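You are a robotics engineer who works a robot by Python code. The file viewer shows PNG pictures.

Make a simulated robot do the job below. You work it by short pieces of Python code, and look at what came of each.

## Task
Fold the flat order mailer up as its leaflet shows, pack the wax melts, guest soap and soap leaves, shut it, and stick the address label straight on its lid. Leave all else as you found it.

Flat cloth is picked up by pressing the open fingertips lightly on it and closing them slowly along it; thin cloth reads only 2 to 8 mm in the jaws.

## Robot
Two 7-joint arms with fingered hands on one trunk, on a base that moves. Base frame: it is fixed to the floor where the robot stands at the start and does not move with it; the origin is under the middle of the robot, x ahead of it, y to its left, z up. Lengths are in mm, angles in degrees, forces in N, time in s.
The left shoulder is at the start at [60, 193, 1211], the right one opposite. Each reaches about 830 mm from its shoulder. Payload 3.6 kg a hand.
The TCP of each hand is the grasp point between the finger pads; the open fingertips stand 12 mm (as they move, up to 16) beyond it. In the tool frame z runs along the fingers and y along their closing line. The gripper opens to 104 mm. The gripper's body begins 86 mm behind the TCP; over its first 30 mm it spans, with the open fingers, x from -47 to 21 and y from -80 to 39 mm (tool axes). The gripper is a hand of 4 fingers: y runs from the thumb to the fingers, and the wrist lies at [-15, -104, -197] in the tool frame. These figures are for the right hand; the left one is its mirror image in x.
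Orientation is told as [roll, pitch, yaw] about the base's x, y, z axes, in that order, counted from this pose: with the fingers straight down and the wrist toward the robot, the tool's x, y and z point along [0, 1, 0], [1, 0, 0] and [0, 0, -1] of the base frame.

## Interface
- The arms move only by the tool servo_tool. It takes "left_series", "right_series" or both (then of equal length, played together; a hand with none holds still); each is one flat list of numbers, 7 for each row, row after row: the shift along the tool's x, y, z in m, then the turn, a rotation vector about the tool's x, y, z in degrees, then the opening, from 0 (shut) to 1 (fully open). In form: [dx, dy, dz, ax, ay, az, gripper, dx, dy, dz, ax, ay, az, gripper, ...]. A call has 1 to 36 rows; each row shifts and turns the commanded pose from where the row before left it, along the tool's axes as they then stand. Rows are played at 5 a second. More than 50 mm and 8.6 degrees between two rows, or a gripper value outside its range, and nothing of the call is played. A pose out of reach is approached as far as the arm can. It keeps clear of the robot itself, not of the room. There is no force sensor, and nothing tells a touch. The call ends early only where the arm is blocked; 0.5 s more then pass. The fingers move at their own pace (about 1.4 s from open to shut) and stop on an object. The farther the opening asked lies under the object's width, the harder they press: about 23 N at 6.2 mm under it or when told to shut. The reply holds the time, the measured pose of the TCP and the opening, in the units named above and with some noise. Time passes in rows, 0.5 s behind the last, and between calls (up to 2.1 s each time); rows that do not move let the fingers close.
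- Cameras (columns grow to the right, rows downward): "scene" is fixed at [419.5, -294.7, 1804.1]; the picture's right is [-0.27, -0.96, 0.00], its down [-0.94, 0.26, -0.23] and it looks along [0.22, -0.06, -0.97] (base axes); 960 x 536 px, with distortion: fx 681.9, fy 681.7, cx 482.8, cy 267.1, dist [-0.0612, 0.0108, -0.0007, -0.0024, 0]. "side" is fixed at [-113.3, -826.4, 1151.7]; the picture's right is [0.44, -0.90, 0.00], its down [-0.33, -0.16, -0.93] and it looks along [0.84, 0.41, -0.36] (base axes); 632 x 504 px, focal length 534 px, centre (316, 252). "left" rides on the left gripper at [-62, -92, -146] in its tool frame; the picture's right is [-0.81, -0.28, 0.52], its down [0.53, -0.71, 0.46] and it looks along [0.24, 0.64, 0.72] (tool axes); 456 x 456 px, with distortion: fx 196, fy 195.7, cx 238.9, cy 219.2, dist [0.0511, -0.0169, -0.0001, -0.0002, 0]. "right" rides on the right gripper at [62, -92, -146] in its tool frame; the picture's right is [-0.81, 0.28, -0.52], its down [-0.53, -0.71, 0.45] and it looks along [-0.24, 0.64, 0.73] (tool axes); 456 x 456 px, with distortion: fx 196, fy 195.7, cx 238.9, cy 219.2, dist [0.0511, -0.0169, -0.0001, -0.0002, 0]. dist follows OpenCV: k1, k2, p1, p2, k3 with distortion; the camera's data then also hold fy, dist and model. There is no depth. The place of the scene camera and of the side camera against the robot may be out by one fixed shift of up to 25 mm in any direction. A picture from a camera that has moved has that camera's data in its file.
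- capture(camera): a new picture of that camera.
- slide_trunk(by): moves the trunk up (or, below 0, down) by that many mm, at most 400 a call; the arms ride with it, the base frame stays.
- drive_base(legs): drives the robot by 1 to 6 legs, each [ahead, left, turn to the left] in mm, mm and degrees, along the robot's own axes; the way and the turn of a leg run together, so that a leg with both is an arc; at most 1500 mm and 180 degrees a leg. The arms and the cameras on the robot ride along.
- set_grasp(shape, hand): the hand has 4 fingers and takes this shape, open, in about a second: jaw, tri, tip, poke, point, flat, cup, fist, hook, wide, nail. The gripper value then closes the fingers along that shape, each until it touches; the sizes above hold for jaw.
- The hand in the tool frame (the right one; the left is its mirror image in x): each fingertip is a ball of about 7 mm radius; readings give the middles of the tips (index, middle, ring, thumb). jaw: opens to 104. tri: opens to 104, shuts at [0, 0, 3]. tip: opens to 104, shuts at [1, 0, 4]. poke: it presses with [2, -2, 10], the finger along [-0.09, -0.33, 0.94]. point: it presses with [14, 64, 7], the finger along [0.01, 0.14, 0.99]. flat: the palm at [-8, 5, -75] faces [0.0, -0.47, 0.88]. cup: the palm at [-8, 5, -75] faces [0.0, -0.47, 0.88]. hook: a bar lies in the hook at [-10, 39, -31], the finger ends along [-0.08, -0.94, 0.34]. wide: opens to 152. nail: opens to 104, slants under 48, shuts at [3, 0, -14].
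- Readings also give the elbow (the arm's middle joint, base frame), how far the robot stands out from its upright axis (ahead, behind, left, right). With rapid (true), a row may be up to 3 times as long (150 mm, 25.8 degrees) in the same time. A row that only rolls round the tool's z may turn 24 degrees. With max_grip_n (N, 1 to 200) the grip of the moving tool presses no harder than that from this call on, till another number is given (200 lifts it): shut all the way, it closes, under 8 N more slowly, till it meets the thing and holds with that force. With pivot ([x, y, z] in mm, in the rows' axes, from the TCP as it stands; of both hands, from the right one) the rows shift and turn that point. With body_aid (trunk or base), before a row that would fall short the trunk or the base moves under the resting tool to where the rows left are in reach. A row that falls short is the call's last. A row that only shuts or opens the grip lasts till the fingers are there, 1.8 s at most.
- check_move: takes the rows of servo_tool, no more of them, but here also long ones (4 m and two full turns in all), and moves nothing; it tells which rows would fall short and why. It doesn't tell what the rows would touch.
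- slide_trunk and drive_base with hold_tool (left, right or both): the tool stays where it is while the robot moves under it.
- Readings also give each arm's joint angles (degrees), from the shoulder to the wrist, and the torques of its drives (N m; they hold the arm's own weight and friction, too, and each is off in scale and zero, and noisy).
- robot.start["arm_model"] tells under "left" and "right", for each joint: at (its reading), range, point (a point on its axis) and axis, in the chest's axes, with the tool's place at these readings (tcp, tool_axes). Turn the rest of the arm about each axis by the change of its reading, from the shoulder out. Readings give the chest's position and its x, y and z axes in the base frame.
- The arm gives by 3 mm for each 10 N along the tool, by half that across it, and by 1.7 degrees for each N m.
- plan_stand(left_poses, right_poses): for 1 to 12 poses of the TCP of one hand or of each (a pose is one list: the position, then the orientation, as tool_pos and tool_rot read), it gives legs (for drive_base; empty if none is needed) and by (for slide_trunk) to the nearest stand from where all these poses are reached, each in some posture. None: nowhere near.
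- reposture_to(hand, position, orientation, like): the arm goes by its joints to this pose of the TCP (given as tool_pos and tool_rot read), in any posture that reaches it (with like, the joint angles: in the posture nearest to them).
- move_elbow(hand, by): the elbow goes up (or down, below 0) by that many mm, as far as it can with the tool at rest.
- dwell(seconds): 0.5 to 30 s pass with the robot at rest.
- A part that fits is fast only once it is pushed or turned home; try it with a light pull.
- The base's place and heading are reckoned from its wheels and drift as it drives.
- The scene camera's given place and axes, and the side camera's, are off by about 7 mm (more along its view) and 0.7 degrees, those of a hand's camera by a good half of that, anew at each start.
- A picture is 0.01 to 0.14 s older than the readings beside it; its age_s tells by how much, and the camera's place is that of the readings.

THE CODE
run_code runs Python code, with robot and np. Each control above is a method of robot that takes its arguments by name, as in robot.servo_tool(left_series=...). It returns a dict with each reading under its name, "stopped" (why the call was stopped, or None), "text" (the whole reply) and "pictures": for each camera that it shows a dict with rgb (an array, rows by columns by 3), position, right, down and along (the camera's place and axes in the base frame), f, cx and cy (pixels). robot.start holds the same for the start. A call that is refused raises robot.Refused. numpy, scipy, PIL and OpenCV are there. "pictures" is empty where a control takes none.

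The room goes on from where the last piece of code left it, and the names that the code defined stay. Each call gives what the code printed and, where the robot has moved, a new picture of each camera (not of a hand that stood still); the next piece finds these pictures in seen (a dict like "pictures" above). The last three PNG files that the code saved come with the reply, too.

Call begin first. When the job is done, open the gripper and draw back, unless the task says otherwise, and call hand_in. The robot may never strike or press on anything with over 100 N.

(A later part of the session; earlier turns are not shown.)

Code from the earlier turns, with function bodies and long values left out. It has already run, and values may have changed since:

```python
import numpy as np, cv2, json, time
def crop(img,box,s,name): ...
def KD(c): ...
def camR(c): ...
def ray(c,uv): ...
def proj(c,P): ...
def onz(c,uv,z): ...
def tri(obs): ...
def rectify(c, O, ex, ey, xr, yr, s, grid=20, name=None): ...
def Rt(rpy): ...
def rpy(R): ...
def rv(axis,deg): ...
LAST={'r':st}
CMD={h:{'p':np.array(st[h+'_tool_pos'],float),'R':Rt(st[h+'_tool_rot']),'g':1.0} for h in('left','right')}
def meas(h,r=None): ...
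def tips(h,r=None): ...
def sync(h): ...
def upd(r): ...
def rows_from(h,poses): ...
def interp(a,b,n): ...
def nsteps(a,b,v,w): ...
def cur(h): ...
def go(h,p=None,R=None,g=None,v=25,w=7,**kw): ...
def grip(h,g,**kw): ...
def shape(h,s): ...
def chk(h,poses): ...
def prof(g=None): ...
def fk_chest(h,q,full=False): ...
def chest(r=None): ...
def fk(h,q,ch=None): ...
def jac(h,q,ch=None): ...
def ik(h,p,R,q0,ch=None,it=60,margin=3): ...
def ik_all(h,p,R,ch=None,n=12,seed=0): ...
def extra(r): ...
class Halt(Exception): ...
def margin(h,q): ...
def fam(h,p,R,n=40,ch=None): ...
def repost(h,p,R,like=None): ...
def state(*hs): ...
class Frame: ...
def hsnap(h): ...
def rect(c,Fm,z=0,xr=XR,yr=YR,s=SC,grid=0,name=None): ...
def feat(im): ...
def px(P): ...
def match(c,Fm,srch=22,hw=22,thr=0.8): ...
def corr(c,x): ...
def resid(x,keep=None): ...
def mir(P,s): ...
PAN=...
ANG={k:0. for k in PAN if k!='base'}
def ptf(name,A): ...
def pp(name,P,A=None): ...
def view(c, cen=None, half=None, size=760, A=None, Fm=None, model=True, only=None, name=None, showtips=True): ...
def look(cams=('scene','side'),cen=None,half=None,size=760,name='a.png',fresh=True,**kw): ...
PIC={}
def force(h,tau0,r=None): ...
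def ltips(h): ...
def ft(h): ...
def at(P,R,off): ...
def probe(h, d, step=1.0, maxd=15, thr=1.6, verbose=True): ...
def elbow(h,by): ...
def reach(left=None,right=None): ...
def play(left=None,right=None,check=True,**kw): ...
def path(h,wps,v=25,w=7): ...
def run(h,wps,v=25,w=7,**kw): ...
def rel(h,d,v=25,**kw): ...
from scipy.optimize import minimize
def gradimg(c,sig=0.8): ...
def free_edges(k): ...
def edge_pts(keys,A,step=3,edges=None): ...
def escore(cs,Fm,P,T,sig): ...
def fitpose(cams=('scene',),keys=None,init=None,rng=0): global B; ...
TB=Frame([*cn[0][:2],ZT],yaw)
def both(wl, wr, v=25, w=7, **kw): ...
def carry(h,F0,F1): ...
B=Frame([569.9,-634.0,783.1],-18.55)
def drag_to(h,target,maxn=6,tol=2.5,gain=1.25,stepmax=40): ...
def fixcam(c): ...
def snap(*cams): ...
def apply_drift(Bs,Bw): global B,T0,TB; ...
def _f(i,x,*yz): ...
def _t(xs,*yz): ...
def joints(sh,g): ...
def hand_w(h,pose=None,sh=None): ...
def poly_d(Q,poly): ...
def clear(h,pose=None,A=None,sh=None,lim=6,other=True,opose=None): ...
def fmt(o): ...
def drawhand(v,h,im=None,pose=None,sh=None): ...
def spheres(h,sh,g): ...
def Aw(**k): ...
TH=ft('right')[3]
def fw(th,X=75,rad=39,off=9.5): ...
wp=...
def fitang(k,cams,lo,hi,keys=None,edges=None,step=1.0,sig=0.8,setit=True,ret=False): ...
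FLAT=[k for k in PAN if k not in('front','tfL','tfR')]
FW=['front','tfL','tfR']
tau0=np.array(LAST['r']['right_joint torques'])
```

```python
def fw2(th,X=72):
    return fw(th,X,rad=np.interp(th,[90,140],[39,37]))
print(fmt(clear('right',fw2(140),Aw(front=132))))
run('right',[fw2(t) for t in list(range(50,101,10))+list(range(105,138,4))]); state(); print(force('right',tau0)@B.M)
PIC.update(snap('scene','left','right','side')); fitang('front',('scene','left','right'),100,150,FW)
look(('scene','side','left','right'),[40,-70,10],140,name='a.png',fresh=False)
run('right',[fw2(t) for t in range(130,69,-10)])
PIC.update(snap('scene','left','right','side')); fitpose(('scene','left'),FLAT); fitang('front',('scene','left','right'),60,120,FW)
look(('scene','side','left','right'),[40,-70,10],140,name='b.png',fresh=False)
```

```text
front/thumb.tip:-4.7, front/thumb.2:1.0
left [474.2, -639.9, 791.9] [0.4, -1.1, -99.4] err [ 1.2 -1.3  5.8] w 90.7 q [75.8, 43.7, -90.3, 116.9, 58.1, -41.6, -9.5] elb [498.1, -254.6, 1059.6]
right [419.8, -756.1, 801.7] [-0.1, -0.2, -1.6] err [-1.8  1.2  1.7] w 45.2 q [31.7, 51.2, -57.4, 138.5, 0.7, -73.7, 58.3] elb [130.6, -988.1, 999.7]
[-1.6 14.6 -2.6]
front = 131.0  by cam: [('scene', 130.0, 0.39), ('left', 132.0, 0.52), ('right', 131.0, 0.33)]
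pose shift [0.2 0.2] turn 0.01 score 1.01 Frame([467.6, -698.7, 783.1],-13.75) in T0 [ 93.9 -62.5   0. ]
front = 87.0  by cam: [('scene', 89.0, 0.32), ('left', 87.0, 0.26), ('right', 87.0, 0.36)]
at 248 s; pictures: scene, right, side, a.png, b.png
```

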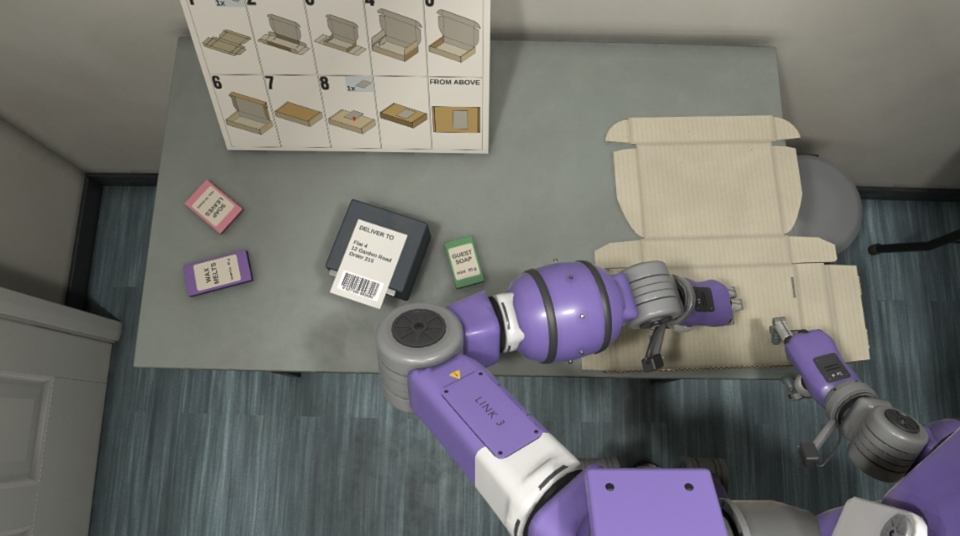

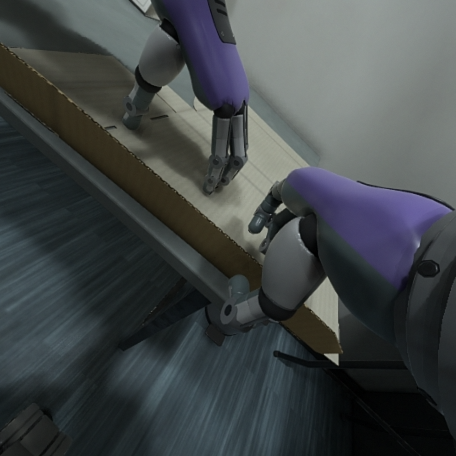

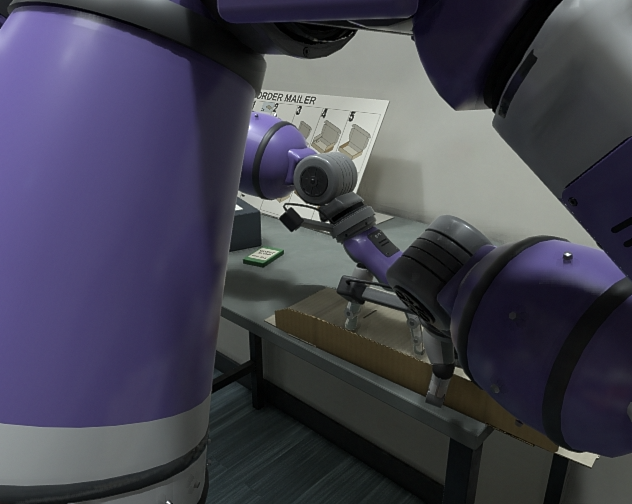

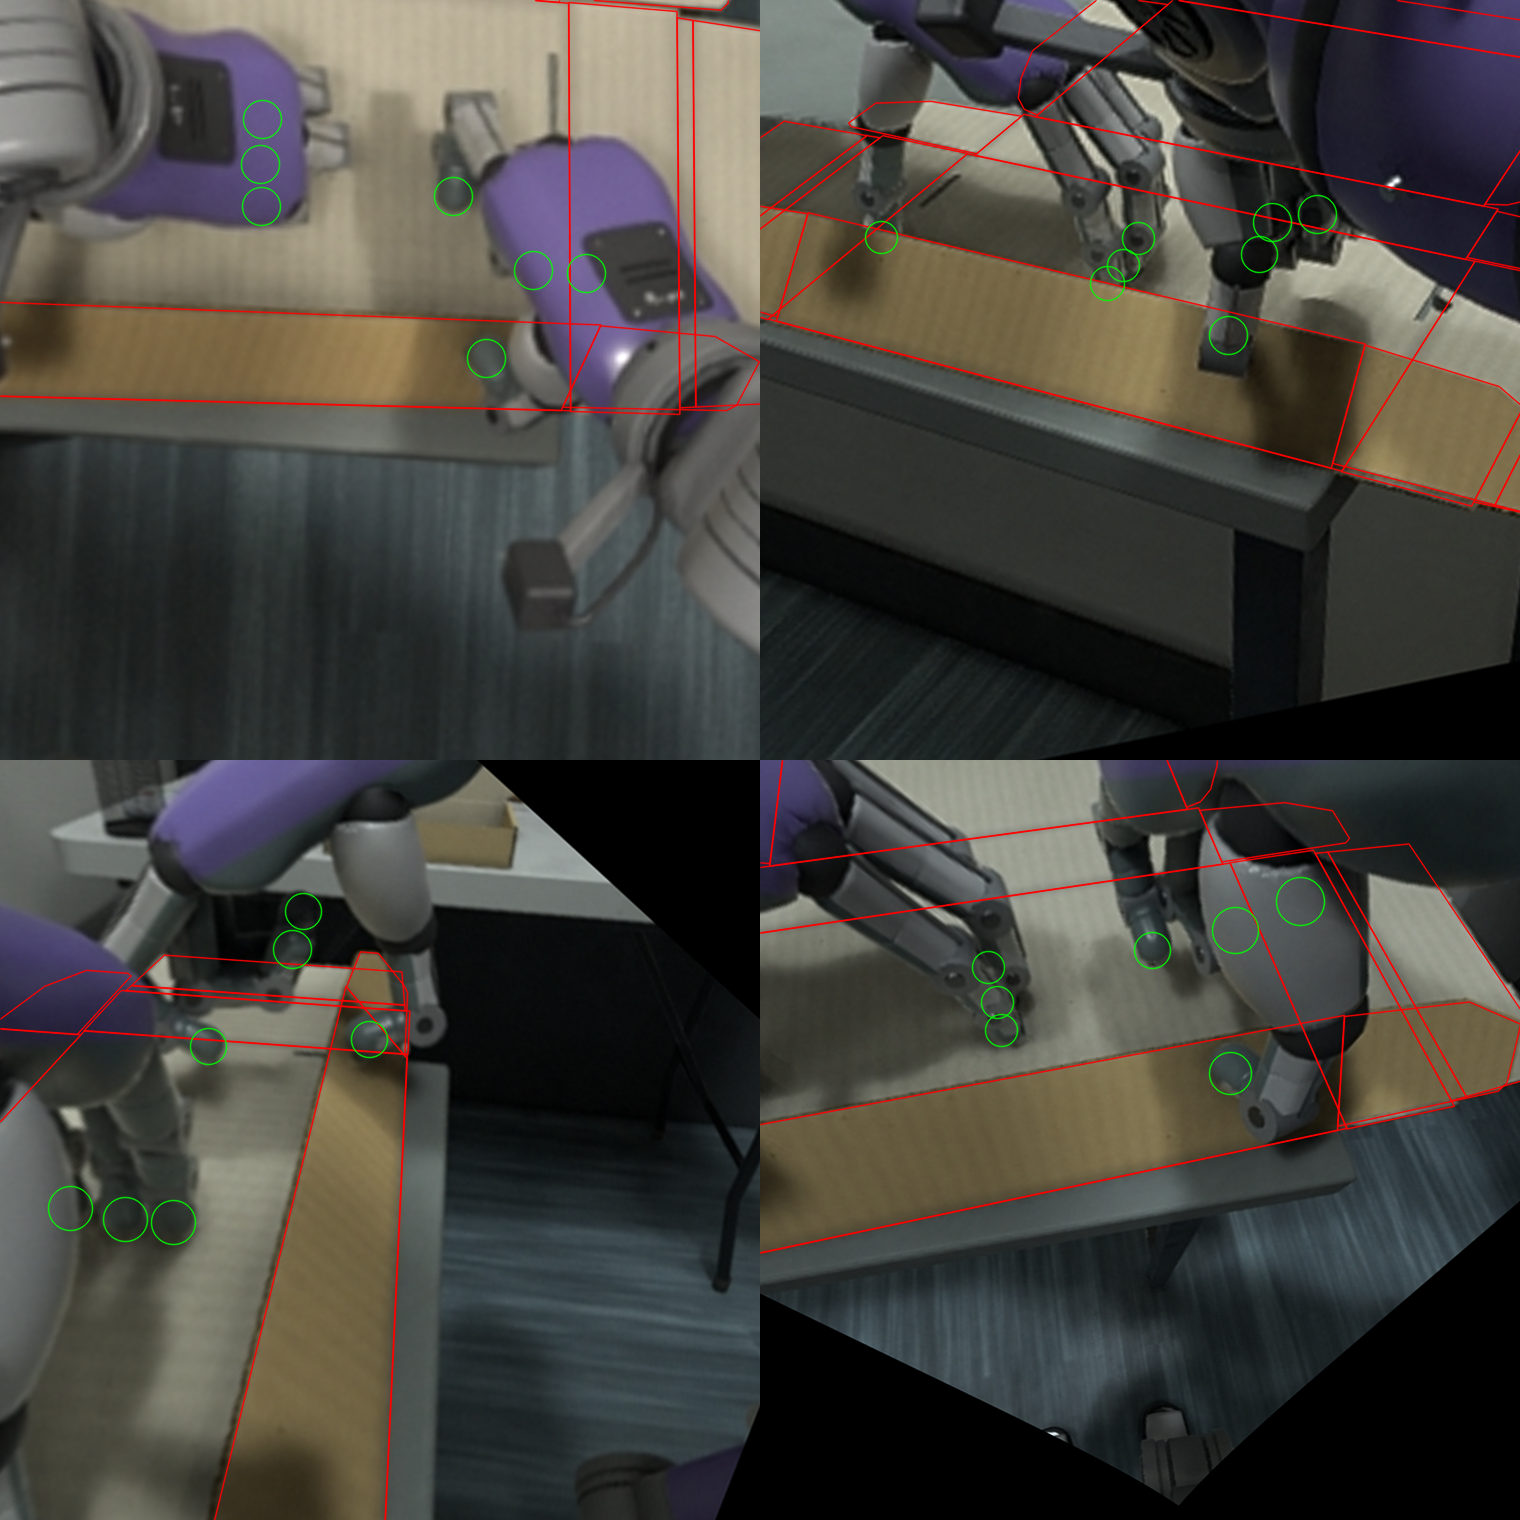

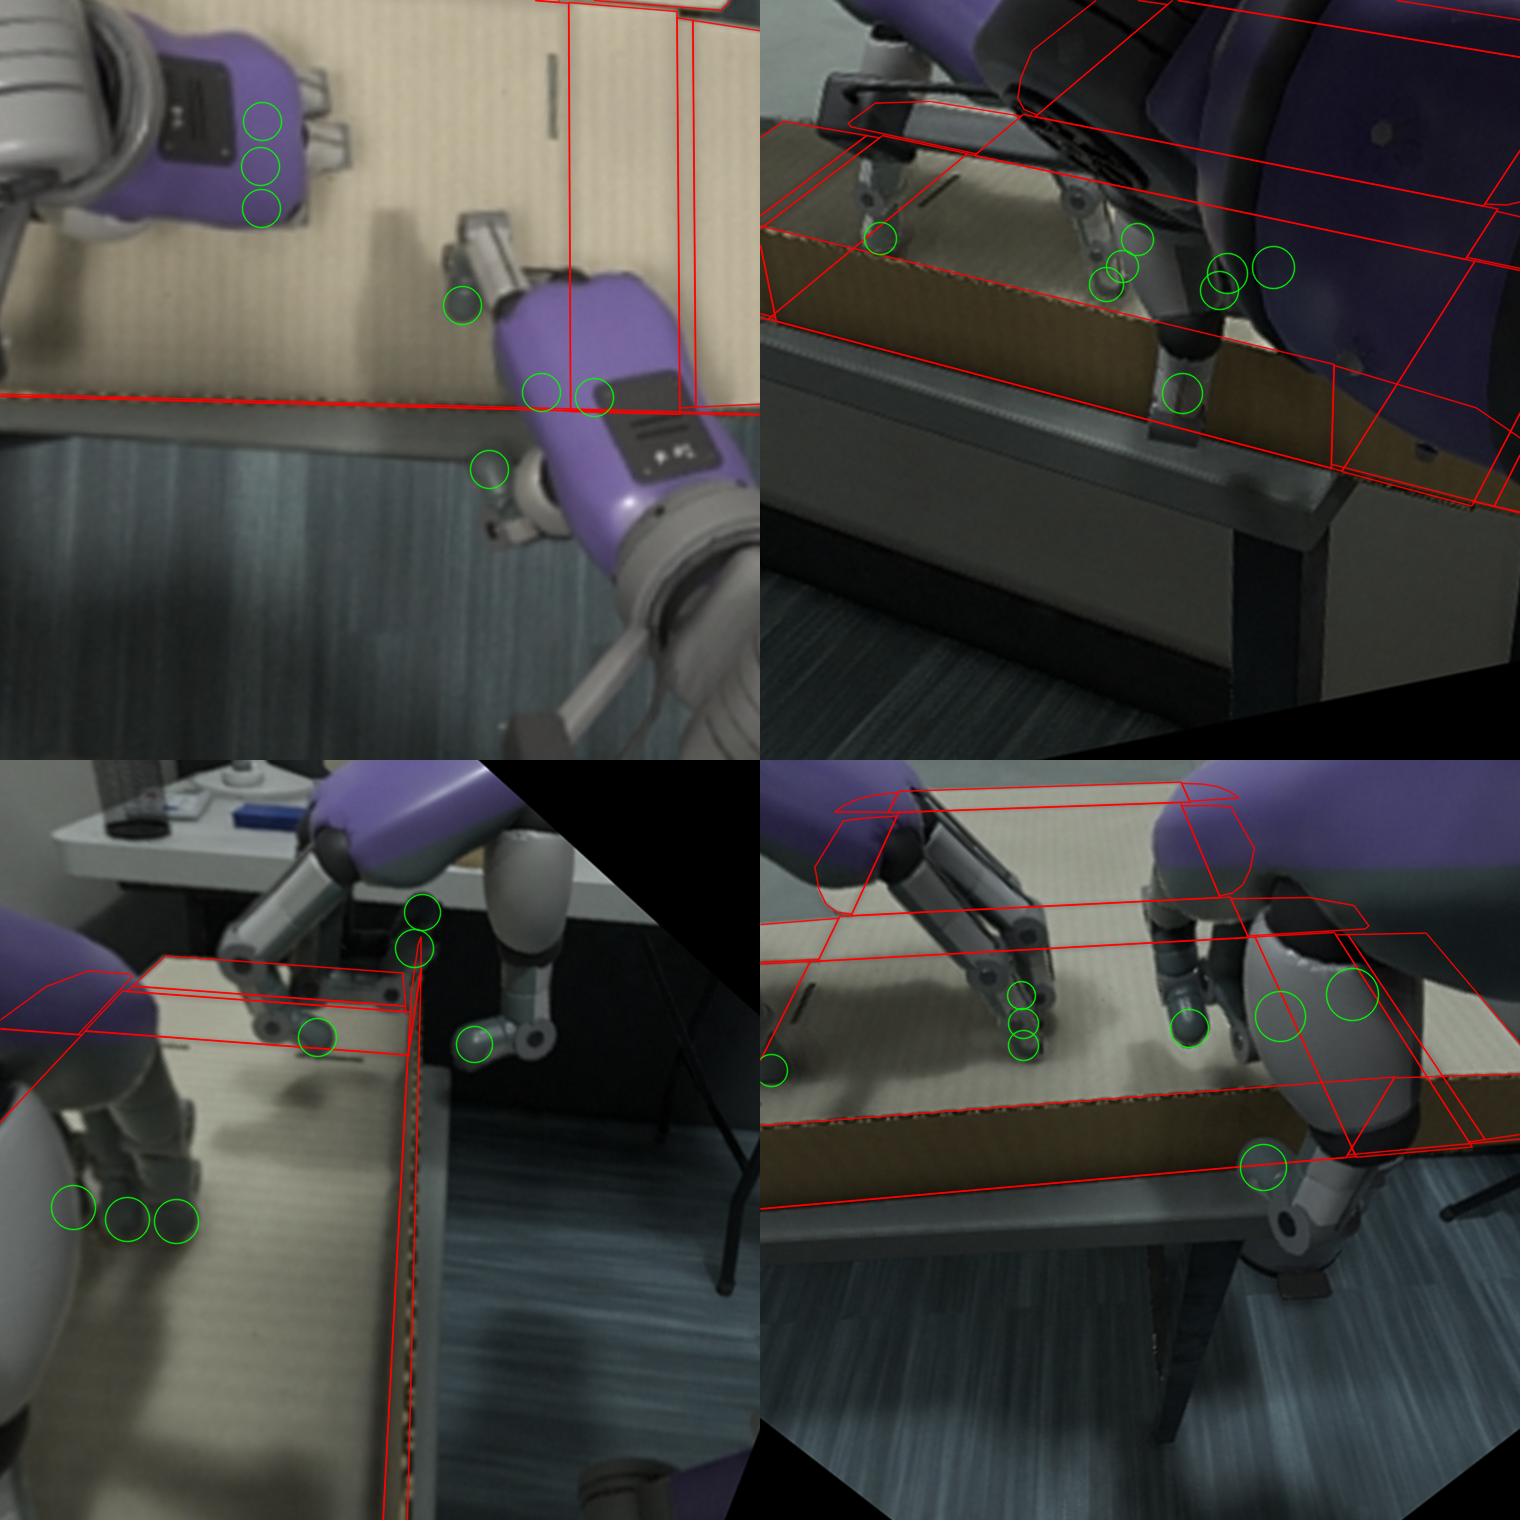

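```python
ANG['front']=88
def RB(ax,deg): return rv(B.M@np.array(ax,float),deg) if deg else np.eye(3)
def pathclear(h,seq,A=None,lim=3,sh=None,**kw):
    out={}
    for ps in seq:
        for k,d in clear(h,ps,A,sh,lim,**kw).items(): out[k]=min(out.get(k,99),d)
    return fmt(out)
wp=[(CMD['right']['p']+B.M@[12,10,22],),(B.W([150,-55,75]),B.R(40,-10)),(B.W([200,60,75]),B.R(60,-20))]
s=path('right',wp); print(pathclear('right',s),reach(right=s))
def sb(th): return min(th,0.21*th+16)
def A1(th): return Aw(back=th,lid=0.62*sb(th)-3*np.cos(np.radians(th))*min(1,th/10),dustR=0.42*sb(th))
def bw(th,yaw=62):
    A=A1(th); X=np.interp(th,[0,12,25],[144.5,144,141.5]); tot=th+A['lid']
    R=RB([1,0,0],np.interp(tot,[0,30,120],[0,20,95]))@B.R(yaw,-27)
    return (at(pp('dustR',(X,203,-9.5),A),R,TH),R,0.44)
Rl=RB([1,0,0],40)@B.R(-88); pinL=(B.W([-35,-28,7])-Rl@np.array([-3,0,3.5]),Rl,0.9)
print('pin',fmt(clear('left',pinL,Aw(back=132,lid=5),other=False,lim=15)))
q=LAST['r']['right_joint angles']
for th in(0,10,20,40,60,80,95):
    ps=bw(th); q,e=ik('right',ps[0],ps[1],q)
    print(th,q,'%.0f'%e,fmt(clear('right',ps,A1(th),opose=pinL)),'|',fmt({k:v for k,v in clear('left',pinL,A1(th),other=False).items() if k[0] not in('base','table')}))
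```

```text
['right hand would fall short: row 1, 2, 3 (row 1: joint 4 at its end (1 is at the shoulder); short by 8.0 mm and 0.0 degrees; another posture of the arm reaches the last pose; with body_aid the robot looks for a place from which the rows are in reach)']
pin flap/wrist:-6.8, earL/wrist:-6.8, base/index.tip:-1.0, flap/flange:-0.2, table/index.tip:0.6, base/thumb.tip:0.7, table/thumb.tip:2.3, lid/palm:2.6
0 [  92.8   37.2 -120.8   54.7   23.2   42.    50.1] 0 dustR/thumb.tip:2.2, dustR/thumb.2:3.2 | front/thumb.0:3.0, front/index.0:3.9
10 [  93.1   44.4 -115.    66.3   24.4   36.4   38.5] 0 dustR/thumb.tip:2.3, dustR/thumb.2:3.5 | front/thumb.0:3.0, front/index.0:3.9
20 [  89.4   52.2 -106.3   78.3   26.9   31.9   23.1] 0 dustR/thumb.tip:2.4, dustR/thumb.2:3.6 | front/thumb.0:3.0, front/index.0:3.9
40 [ 75.   61.3 -89.7  92.   33.5  32.8  -5.7] 0 dustR/thumb.tip:2.4, dustR/thumb.2:3.6, dustR/thumb.1:5.6 | front/thumb.0:3.0, front/index.0:3.9
60 [ 60.6  65.7 -80.1  99.3  38.4  43.6 -32.3] 0 dustR/thumb.tip:2.4, dustR/thumb.2:3.6, lid/index.tip:5.7, dustR/thumb.1:5.9 | front/thumb.0:3.0, front/index.0:3.9
80 [ 50.4  65.6 -77.8  98.9  35.7  60.2 -53. ] 0 dustR/thumb.tip:2.4, inR/camera:2.7, dustR/thumb.2:3.5, dustR/ring.1:4.0, lid/index.tip:4.5 | front/thumb.0:3.0, front/index.0:3.9
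95 [ 45.1  62.2 -77.8  93.2  29.9  73.4 -65.7] 0 inR/camera:-17.1, dustR/ring.1:1.6, dustR/thumb.tip:2.4, dustR/thumb.2:3.5, lid/index.tip:3.6, dustR/ring.2:4.7 | front/thumb.0:3.0, front/index.0:3.9
at 248 s; pictures: scene, side
```

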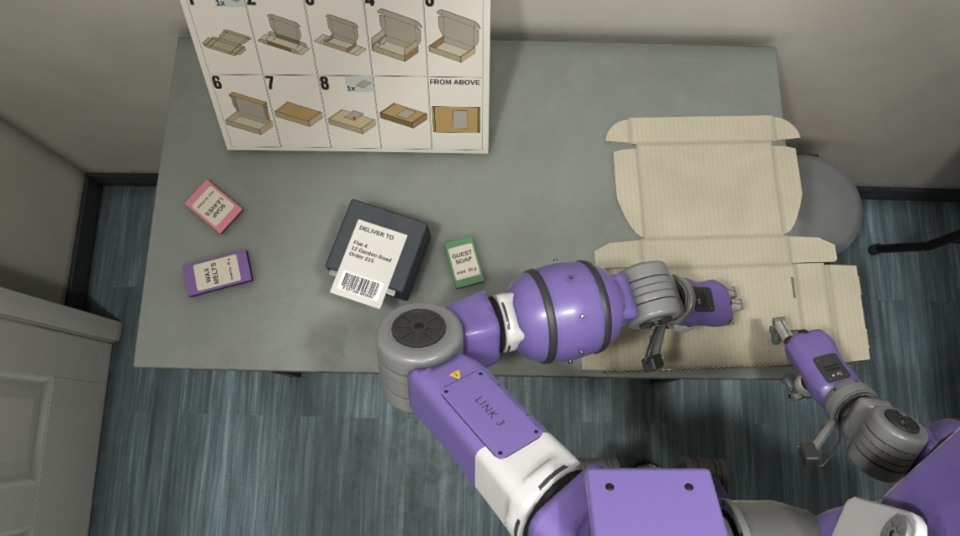

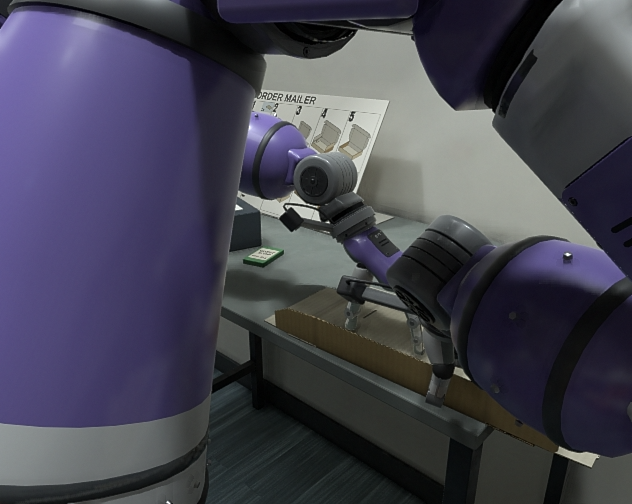

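```python
th0=ltips('right')[3]; print(th0)
R1=B.R(15,-30); R2=B.R(45,-30)
wp=[(at(th0+[10,0,14],R1,TH),R1),(at([150,-95,62],R2,TH),R2),(B.W([210,40,75]),B.R(60,-25))]
s=path('right',wp); print(pathclear('right',s),reach(right=s))
play(right=s); state('right')
Rl=RB([1,0,0],42)@B.R(-88); pinL=(B.W([-30,-22,7])-Rl@np.array([-3,0,3.5]),Rl,0.9)
wp=[(CMD['left']['p']+[0,0,25],None,None,8),(pinL[0]+[0,0,25],Rl),(pinL[0]+[0,0,5],)]
s=path('left',wp); print(pathclear('left',s[4:]),reach(left=s))
play(left=s); probe('left',[0,0,-1],1.5,18,5.5); state('left'); print(ltips('left'),ft('left'))
look(('scene','side','left','right'),[0,0,40],200)
```

```text
[  72.9 -103.4   34.5]
 []
right [456.3, -911.0, 860.4] [-0.1, -24.7, 46.0] err [-0.2  1.2  2.3] w 45.9 q [13.5, 73.6, -17.2, 105.4, -43.5, 37.6, 91.0] elb [80.1, -1048.0, 1107.1]
 []
 cmd [-30.1 -22.1  15.1] lag -0.3 F [ 1.   0.3 -2. ]
 cmd [-30.1 -22.1  13.6] lag -1.8 F [ 1.5  0.1 -1.2]
 cmd [-30.1 -22.1  12.1] lag -1.2 F [ 1.3 -0.3 -1.1]
 cmd [-30.1 -22.1  10.6] lag 0.4 F [ 1.2 -0.1 -2.1]
 cmd [-30.1 -22.1   9.1] lag 1.0 F [ 0.2 -0.5 -4.2]
 cmd [-30.1 -22.1   7.6] lag 2.2 F [ 1.   0.9 -6.8]
 cmd [-30.1 -22.1   6.1] lag 3.0 F [ 0.7  1.4 -8.6]
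 cmd [-30.1 -22.1   4.6] lag 4.2 F [  1.1   1.  -10.7]
 cmd [-30.1 -22.1   3.1] lag 5.1 F [  1.6   1.7 -13.5]
 cmd [-30.1 -22.1   1.6] lag 6.3 F [  0.3   1.7 -15.1]
left [450.3, -666.0, 791.0] [42.4, -2.4, -102.6] err [-2.9 -1.8  6.3] w 96.1 q [51.3, 39.6, -90.8, 126.9, -20.0, -51.3, 7.0] elb [417.0, -253.2, 980.1]
[[ 23.2 -22.    3.8]
 [ 24.1 -12.6  14.1]
 [ 25.6  -3.   28.5]
 [-75.9 -19.3   6.7]] [[ -3.1  50.7   5.6]
 [ 10.8  52.2   4.4]
 [ 27.5  54.5   0.3]
 [  5.1 -48.1   3.6]]
at 261 s; pictures: scene, right, left, side, a.png
```

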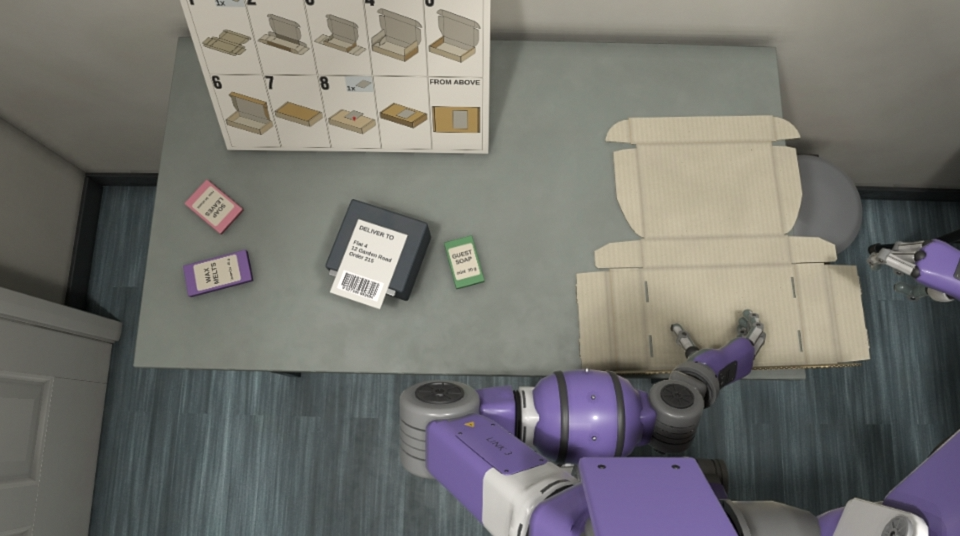

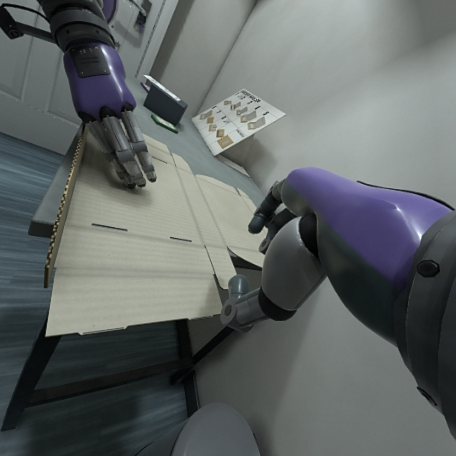

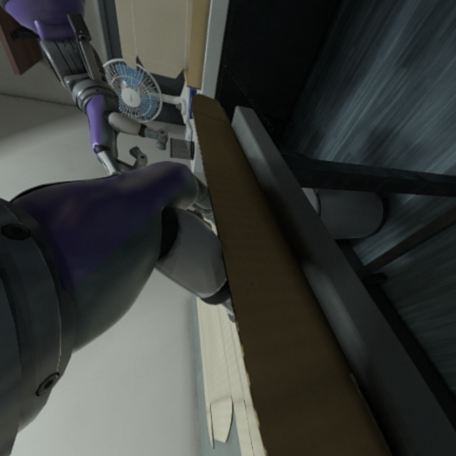

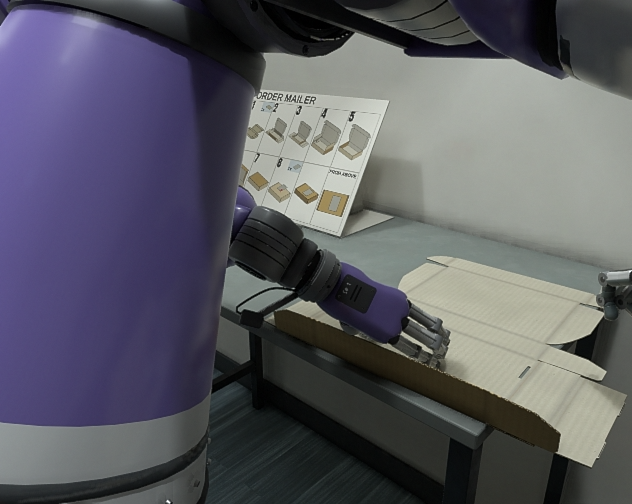

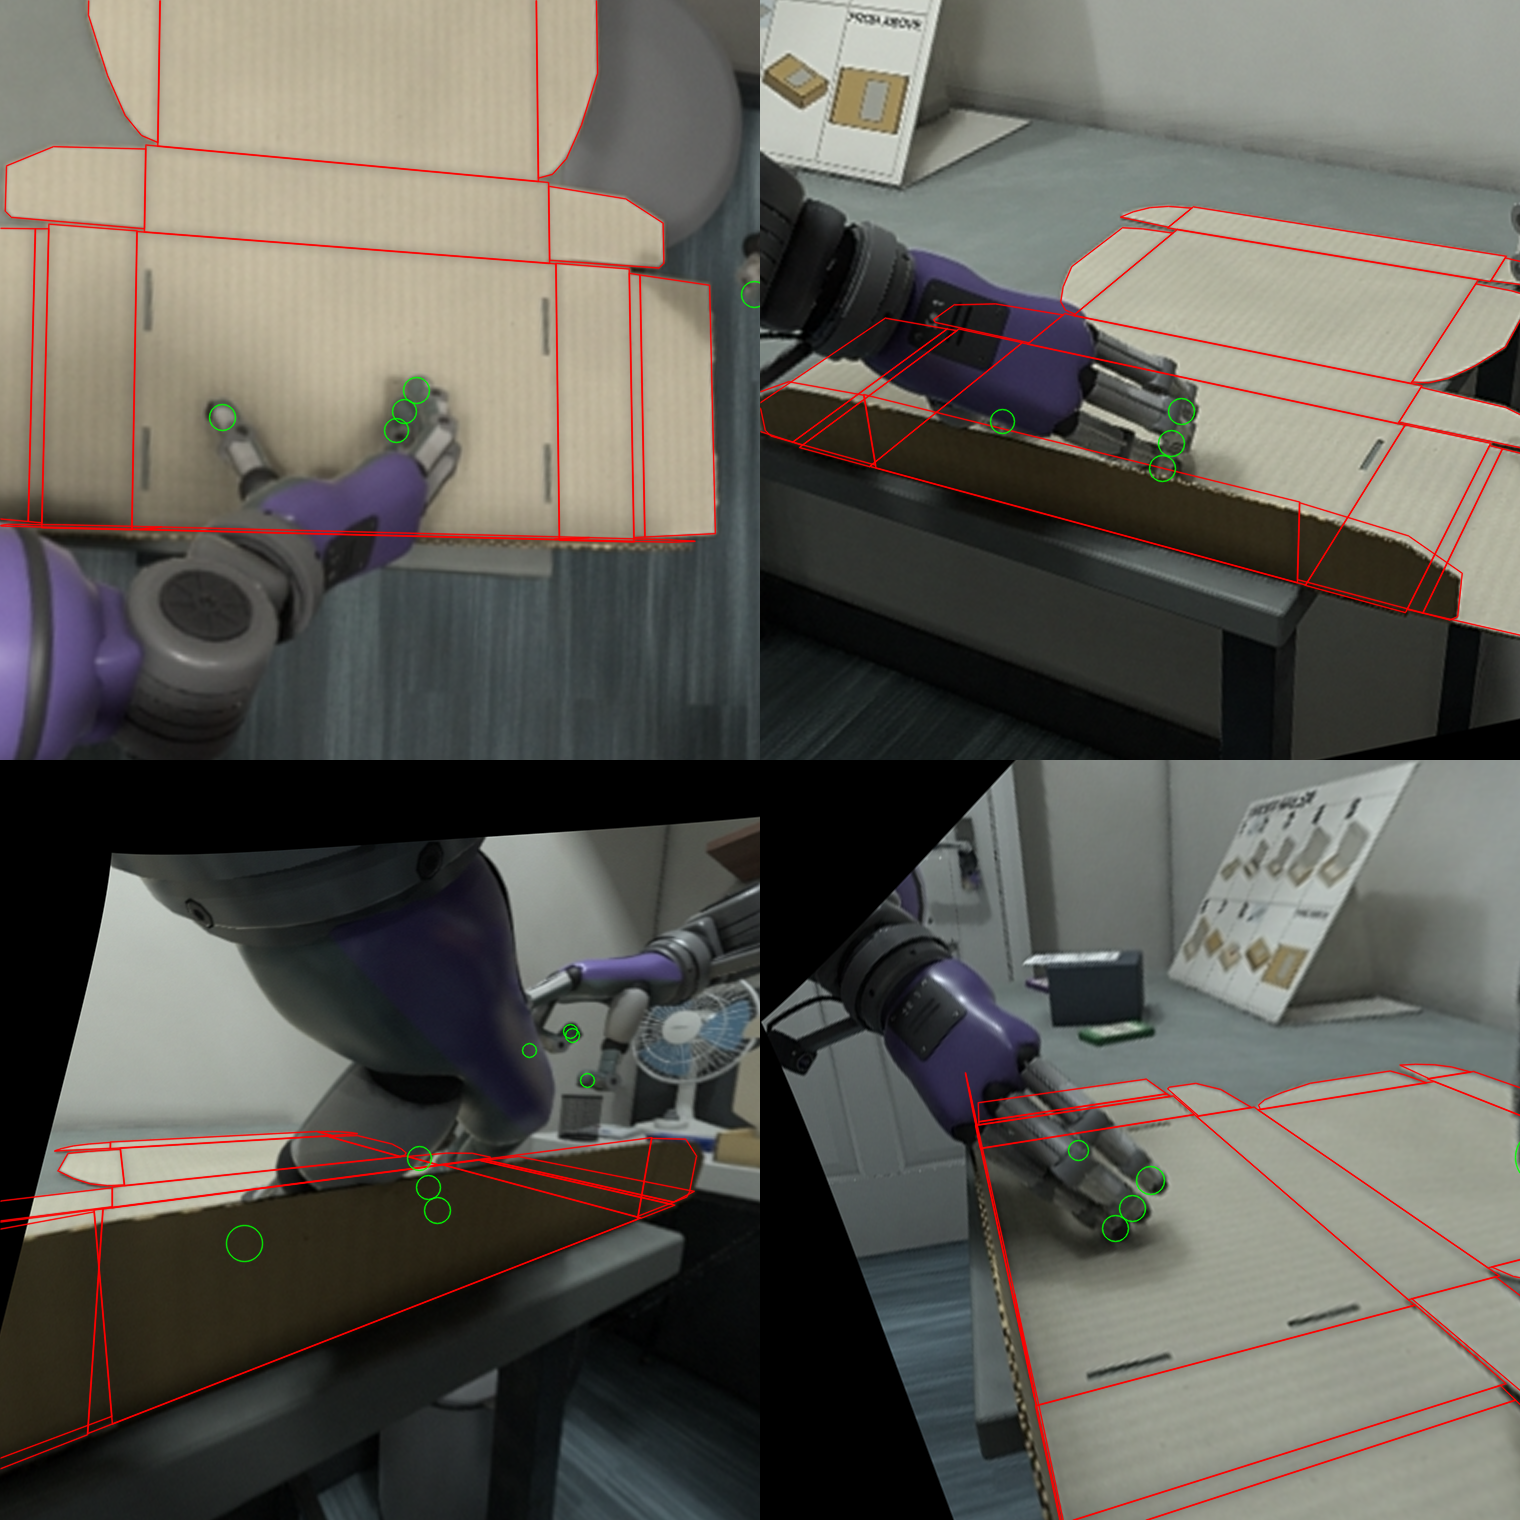

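```python
fitpose(('scene','right'),FLAT); fitang('front',('scene','right','side'),70,95,FW); print(TB.L(B.W([151,203,0])))
def bw(th):
    A=A1(th); X=np.interp(th,[0,12,25],[144,143.5,141]); tot=th+A['lid']
    R=RB([1,0,0],np.interp(tot,[0,30,120],[0,20,92]))@B.R(np.interp(th,[0,30,80],[65,68,88]),np.interp(th,[0,30],[-28,-33]))
    return (at(pp('dustR',(X,203,-9.5),A),R,TH),R,0.44)
for th in(0,20,60,80,95): print(th,fmt(clear('right',bw(th),A1(th))))
p0,R,_=bw(0)
wp=[(p0+B.M@[22,0,50],R),(p0+B.M@[22,0,-3],None,None,12),(p0+B.M@[0,0,-3],None,None,6)]
s=path('right',wp); print(pathclear('right',s),reach(right=path('right',wp+[bw(t) for t in range(0,96,5)])))
play(right=s); state('right'); print(ltips('right'))
look(('scene','right'),[140,200,0],80,name='a.png')
```

```text
pose shift [-0.1 -0.2] turn -0.02 score 1.32 Frame([467.4, -698.6, 783.1],-13.77) in T0 [ 93.8 -62.7   0. ]
front = 80.0  by cam: [('scene', 81.0, 0.34), ('right', 80.0, 0.22), ('side', 80.0, 0.73)]
[ 19.7 303.    0. ]
0 dustR/thumb.tip:2.3, dustR/thumb.2:3.3
20 dustR/thumb.tip:2.5, dustR/thumb.2:4.3
60 dustR/thumb.tip:2.6, dustR/thumb.2:5.0
80 dustR/thumb.tip:2.7, dustR/thumb.2:5.4
95 dustR/thumb.tip:2.6, dustR/ring.1:4.1, dustR/ring.2:5.5, dustR/thumb.2:5.5
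 []
right [653.4, -861.8, 771.2] [-0.1, -27.8, 51.0] err [1.9 1.4 1.2] w 45.9 q [60.4, 30.8, -40.0, 50.4, -62.4, 57.1, 85.0] elb [286.9, -947.5, 1000.0]
[[ 95.7 226.8  14.3]
 [140.  217.1  28.4]
 [154.3 228.6  33.2]
 [144.6 203.4 -12.6]]
at 265 s; pictures: scene, right, left, side, a.png
```

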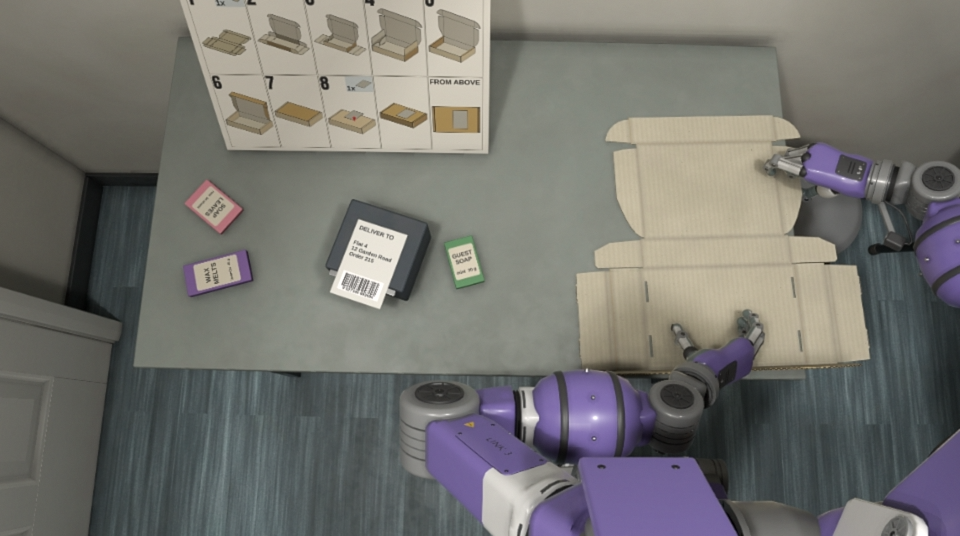

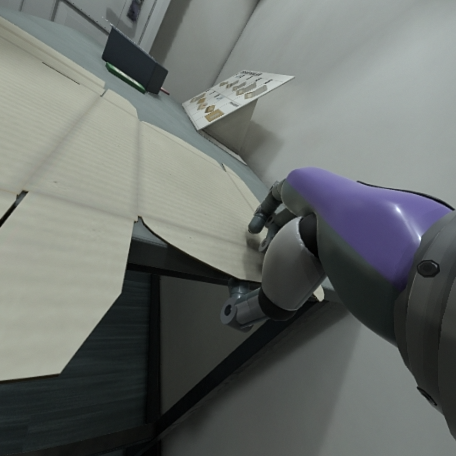

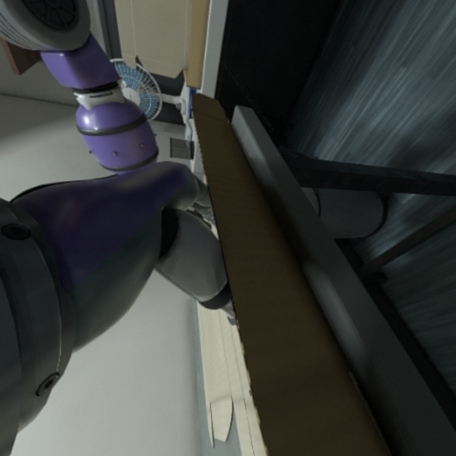

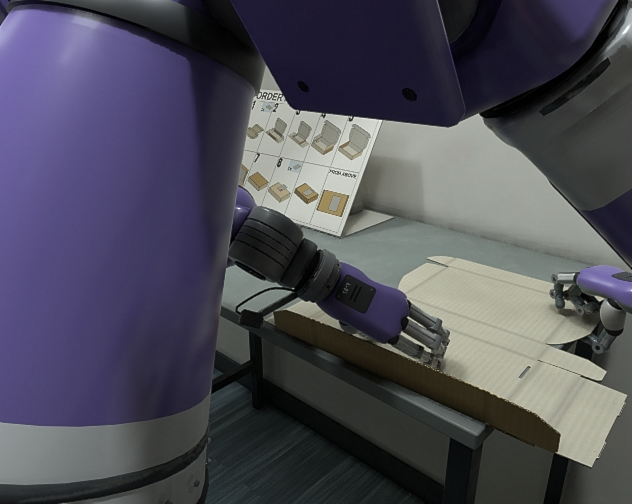

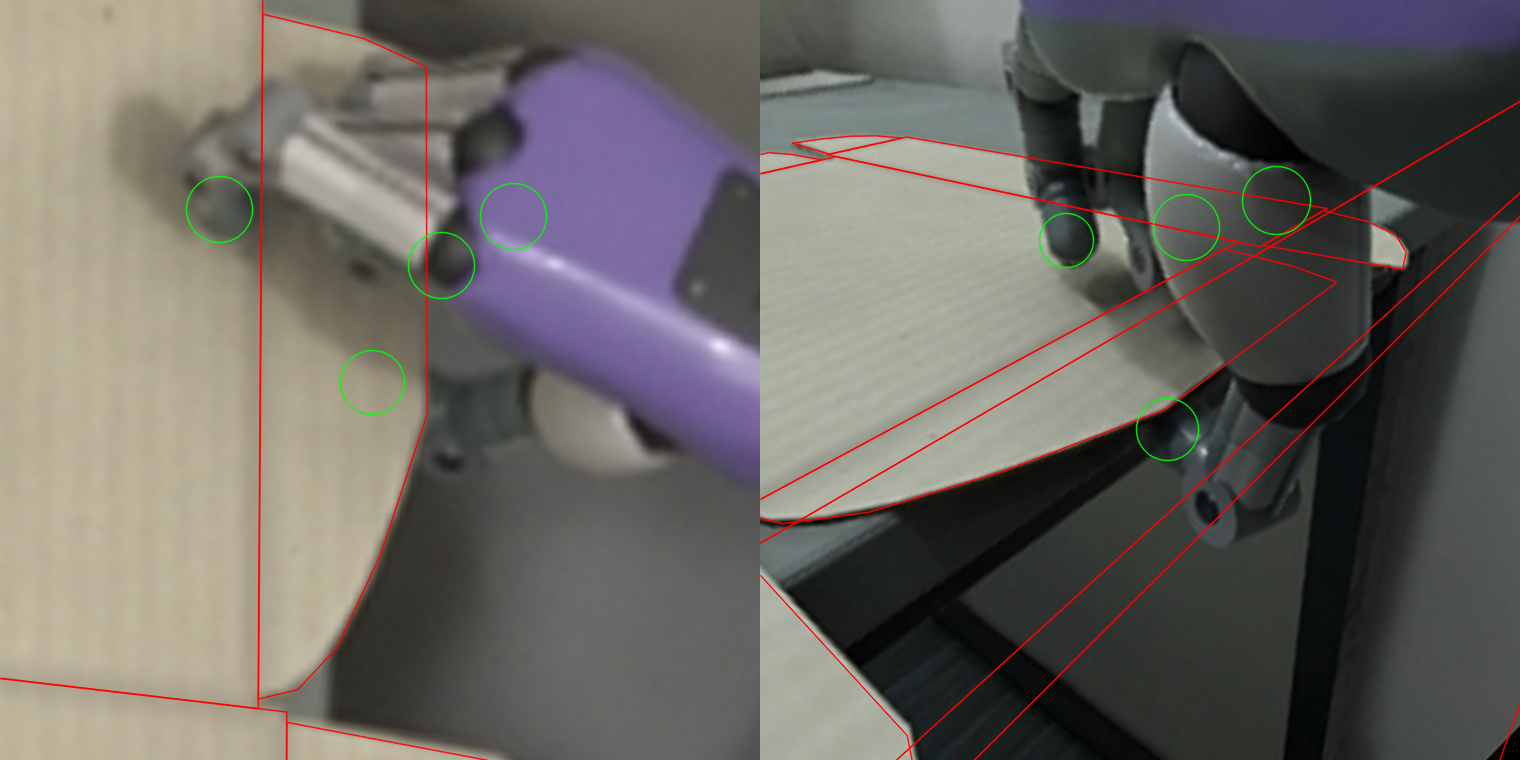

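```python
def fitangs(ks,cams,keys,sigs=(3,1.5,0.8),pose=False,edges=None,d0=3):
    global B
    cs=[PIC[n] for n in cams]; x=np.array([ANG[k] for k in ks]+([0,0,0] if pose else []),float); F0=B; n=len(ks)
    def mk(x): return Frame(F0.W([x[n],x[n+1],0]),F0.yaw+x[n+2]/3) if pose else F0
    def f(x,sig):
        P,T=edge_pts(keys,Aw(**dict(zip(ks,x))),edges=edges); return -escore(cs,mk(x),P,T,sig)
    for sig in sigs:
        o=minimize(f,x,args=(sig,),method='Nelder-Mead',options=dict(initial_simplex=np.vstack([x,x+np.eye(len(x))*sig*d0/2]),xatol=.1,fatol=1e-4,maxfev=500)); x=o.x
    ANG.update({k:round(float(v),1) for k,v in zip(ks,x)}); B=mk(x); print({k:ANG[k] for k in ks},'score %.2f'%-o.fun,x[n:] if pose else '')
LID=['flap','dustL','dustR','earL','earR']; BT=['tbL','tbR']; SIDES=['inL','inR']
run('right',[bw(t) for t in np.arange(0,41,2.5)]); state()
ANG.update(A1(38)); PIC.update(snap('scene','side','left','right'))
fitang('back',('scene','side','right'),20,55,BT); fitang('lid',('scene','side','right'),-5,35,['flap','dustL','earL','earR']); fitang('dustR',('scene','side','right'),-5,35)
look(('scene','side','left','right'),[20,100,50],230,fresh=False)
```

```text
left [451.6, -667.3, 790.9] [42.5, -2.4, -102.6] err [-1.6 -3.1  6.2] w 94.2 q [51.3, 39.5, -90.8, 126.9, -20.1, -51.4, 6.9] elb [417.0, -253.2, 980.1]
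right [609.0, -849.5, 882.7] [-46.8, -35.9, 86.0] err [ 0.9 -0.3  1.6] w 45.9 q [37.4, 39.0, -18.7, 84.5, -53.2, 55.2, 53.5] elb [179.1, -964.8, 975.9]
back = 40.0  by cam: [('scene', 37.0, 0.94), ('side', 39.0, 0.71), ('right', 41.0, 0.44)]
lid = 10.0  by cam: [('scene', 9.0, 0.88), ('side', 9.0, 0.44), ('right', 10.0, 0.34)]
dustR = 12.0  by cam: [('scene', 6.0, 0.54), ('side', 13.0, 0.31), ('right', 14.0, 0.36)]
at 269 s; pictures: scene, right, side, a.png
```

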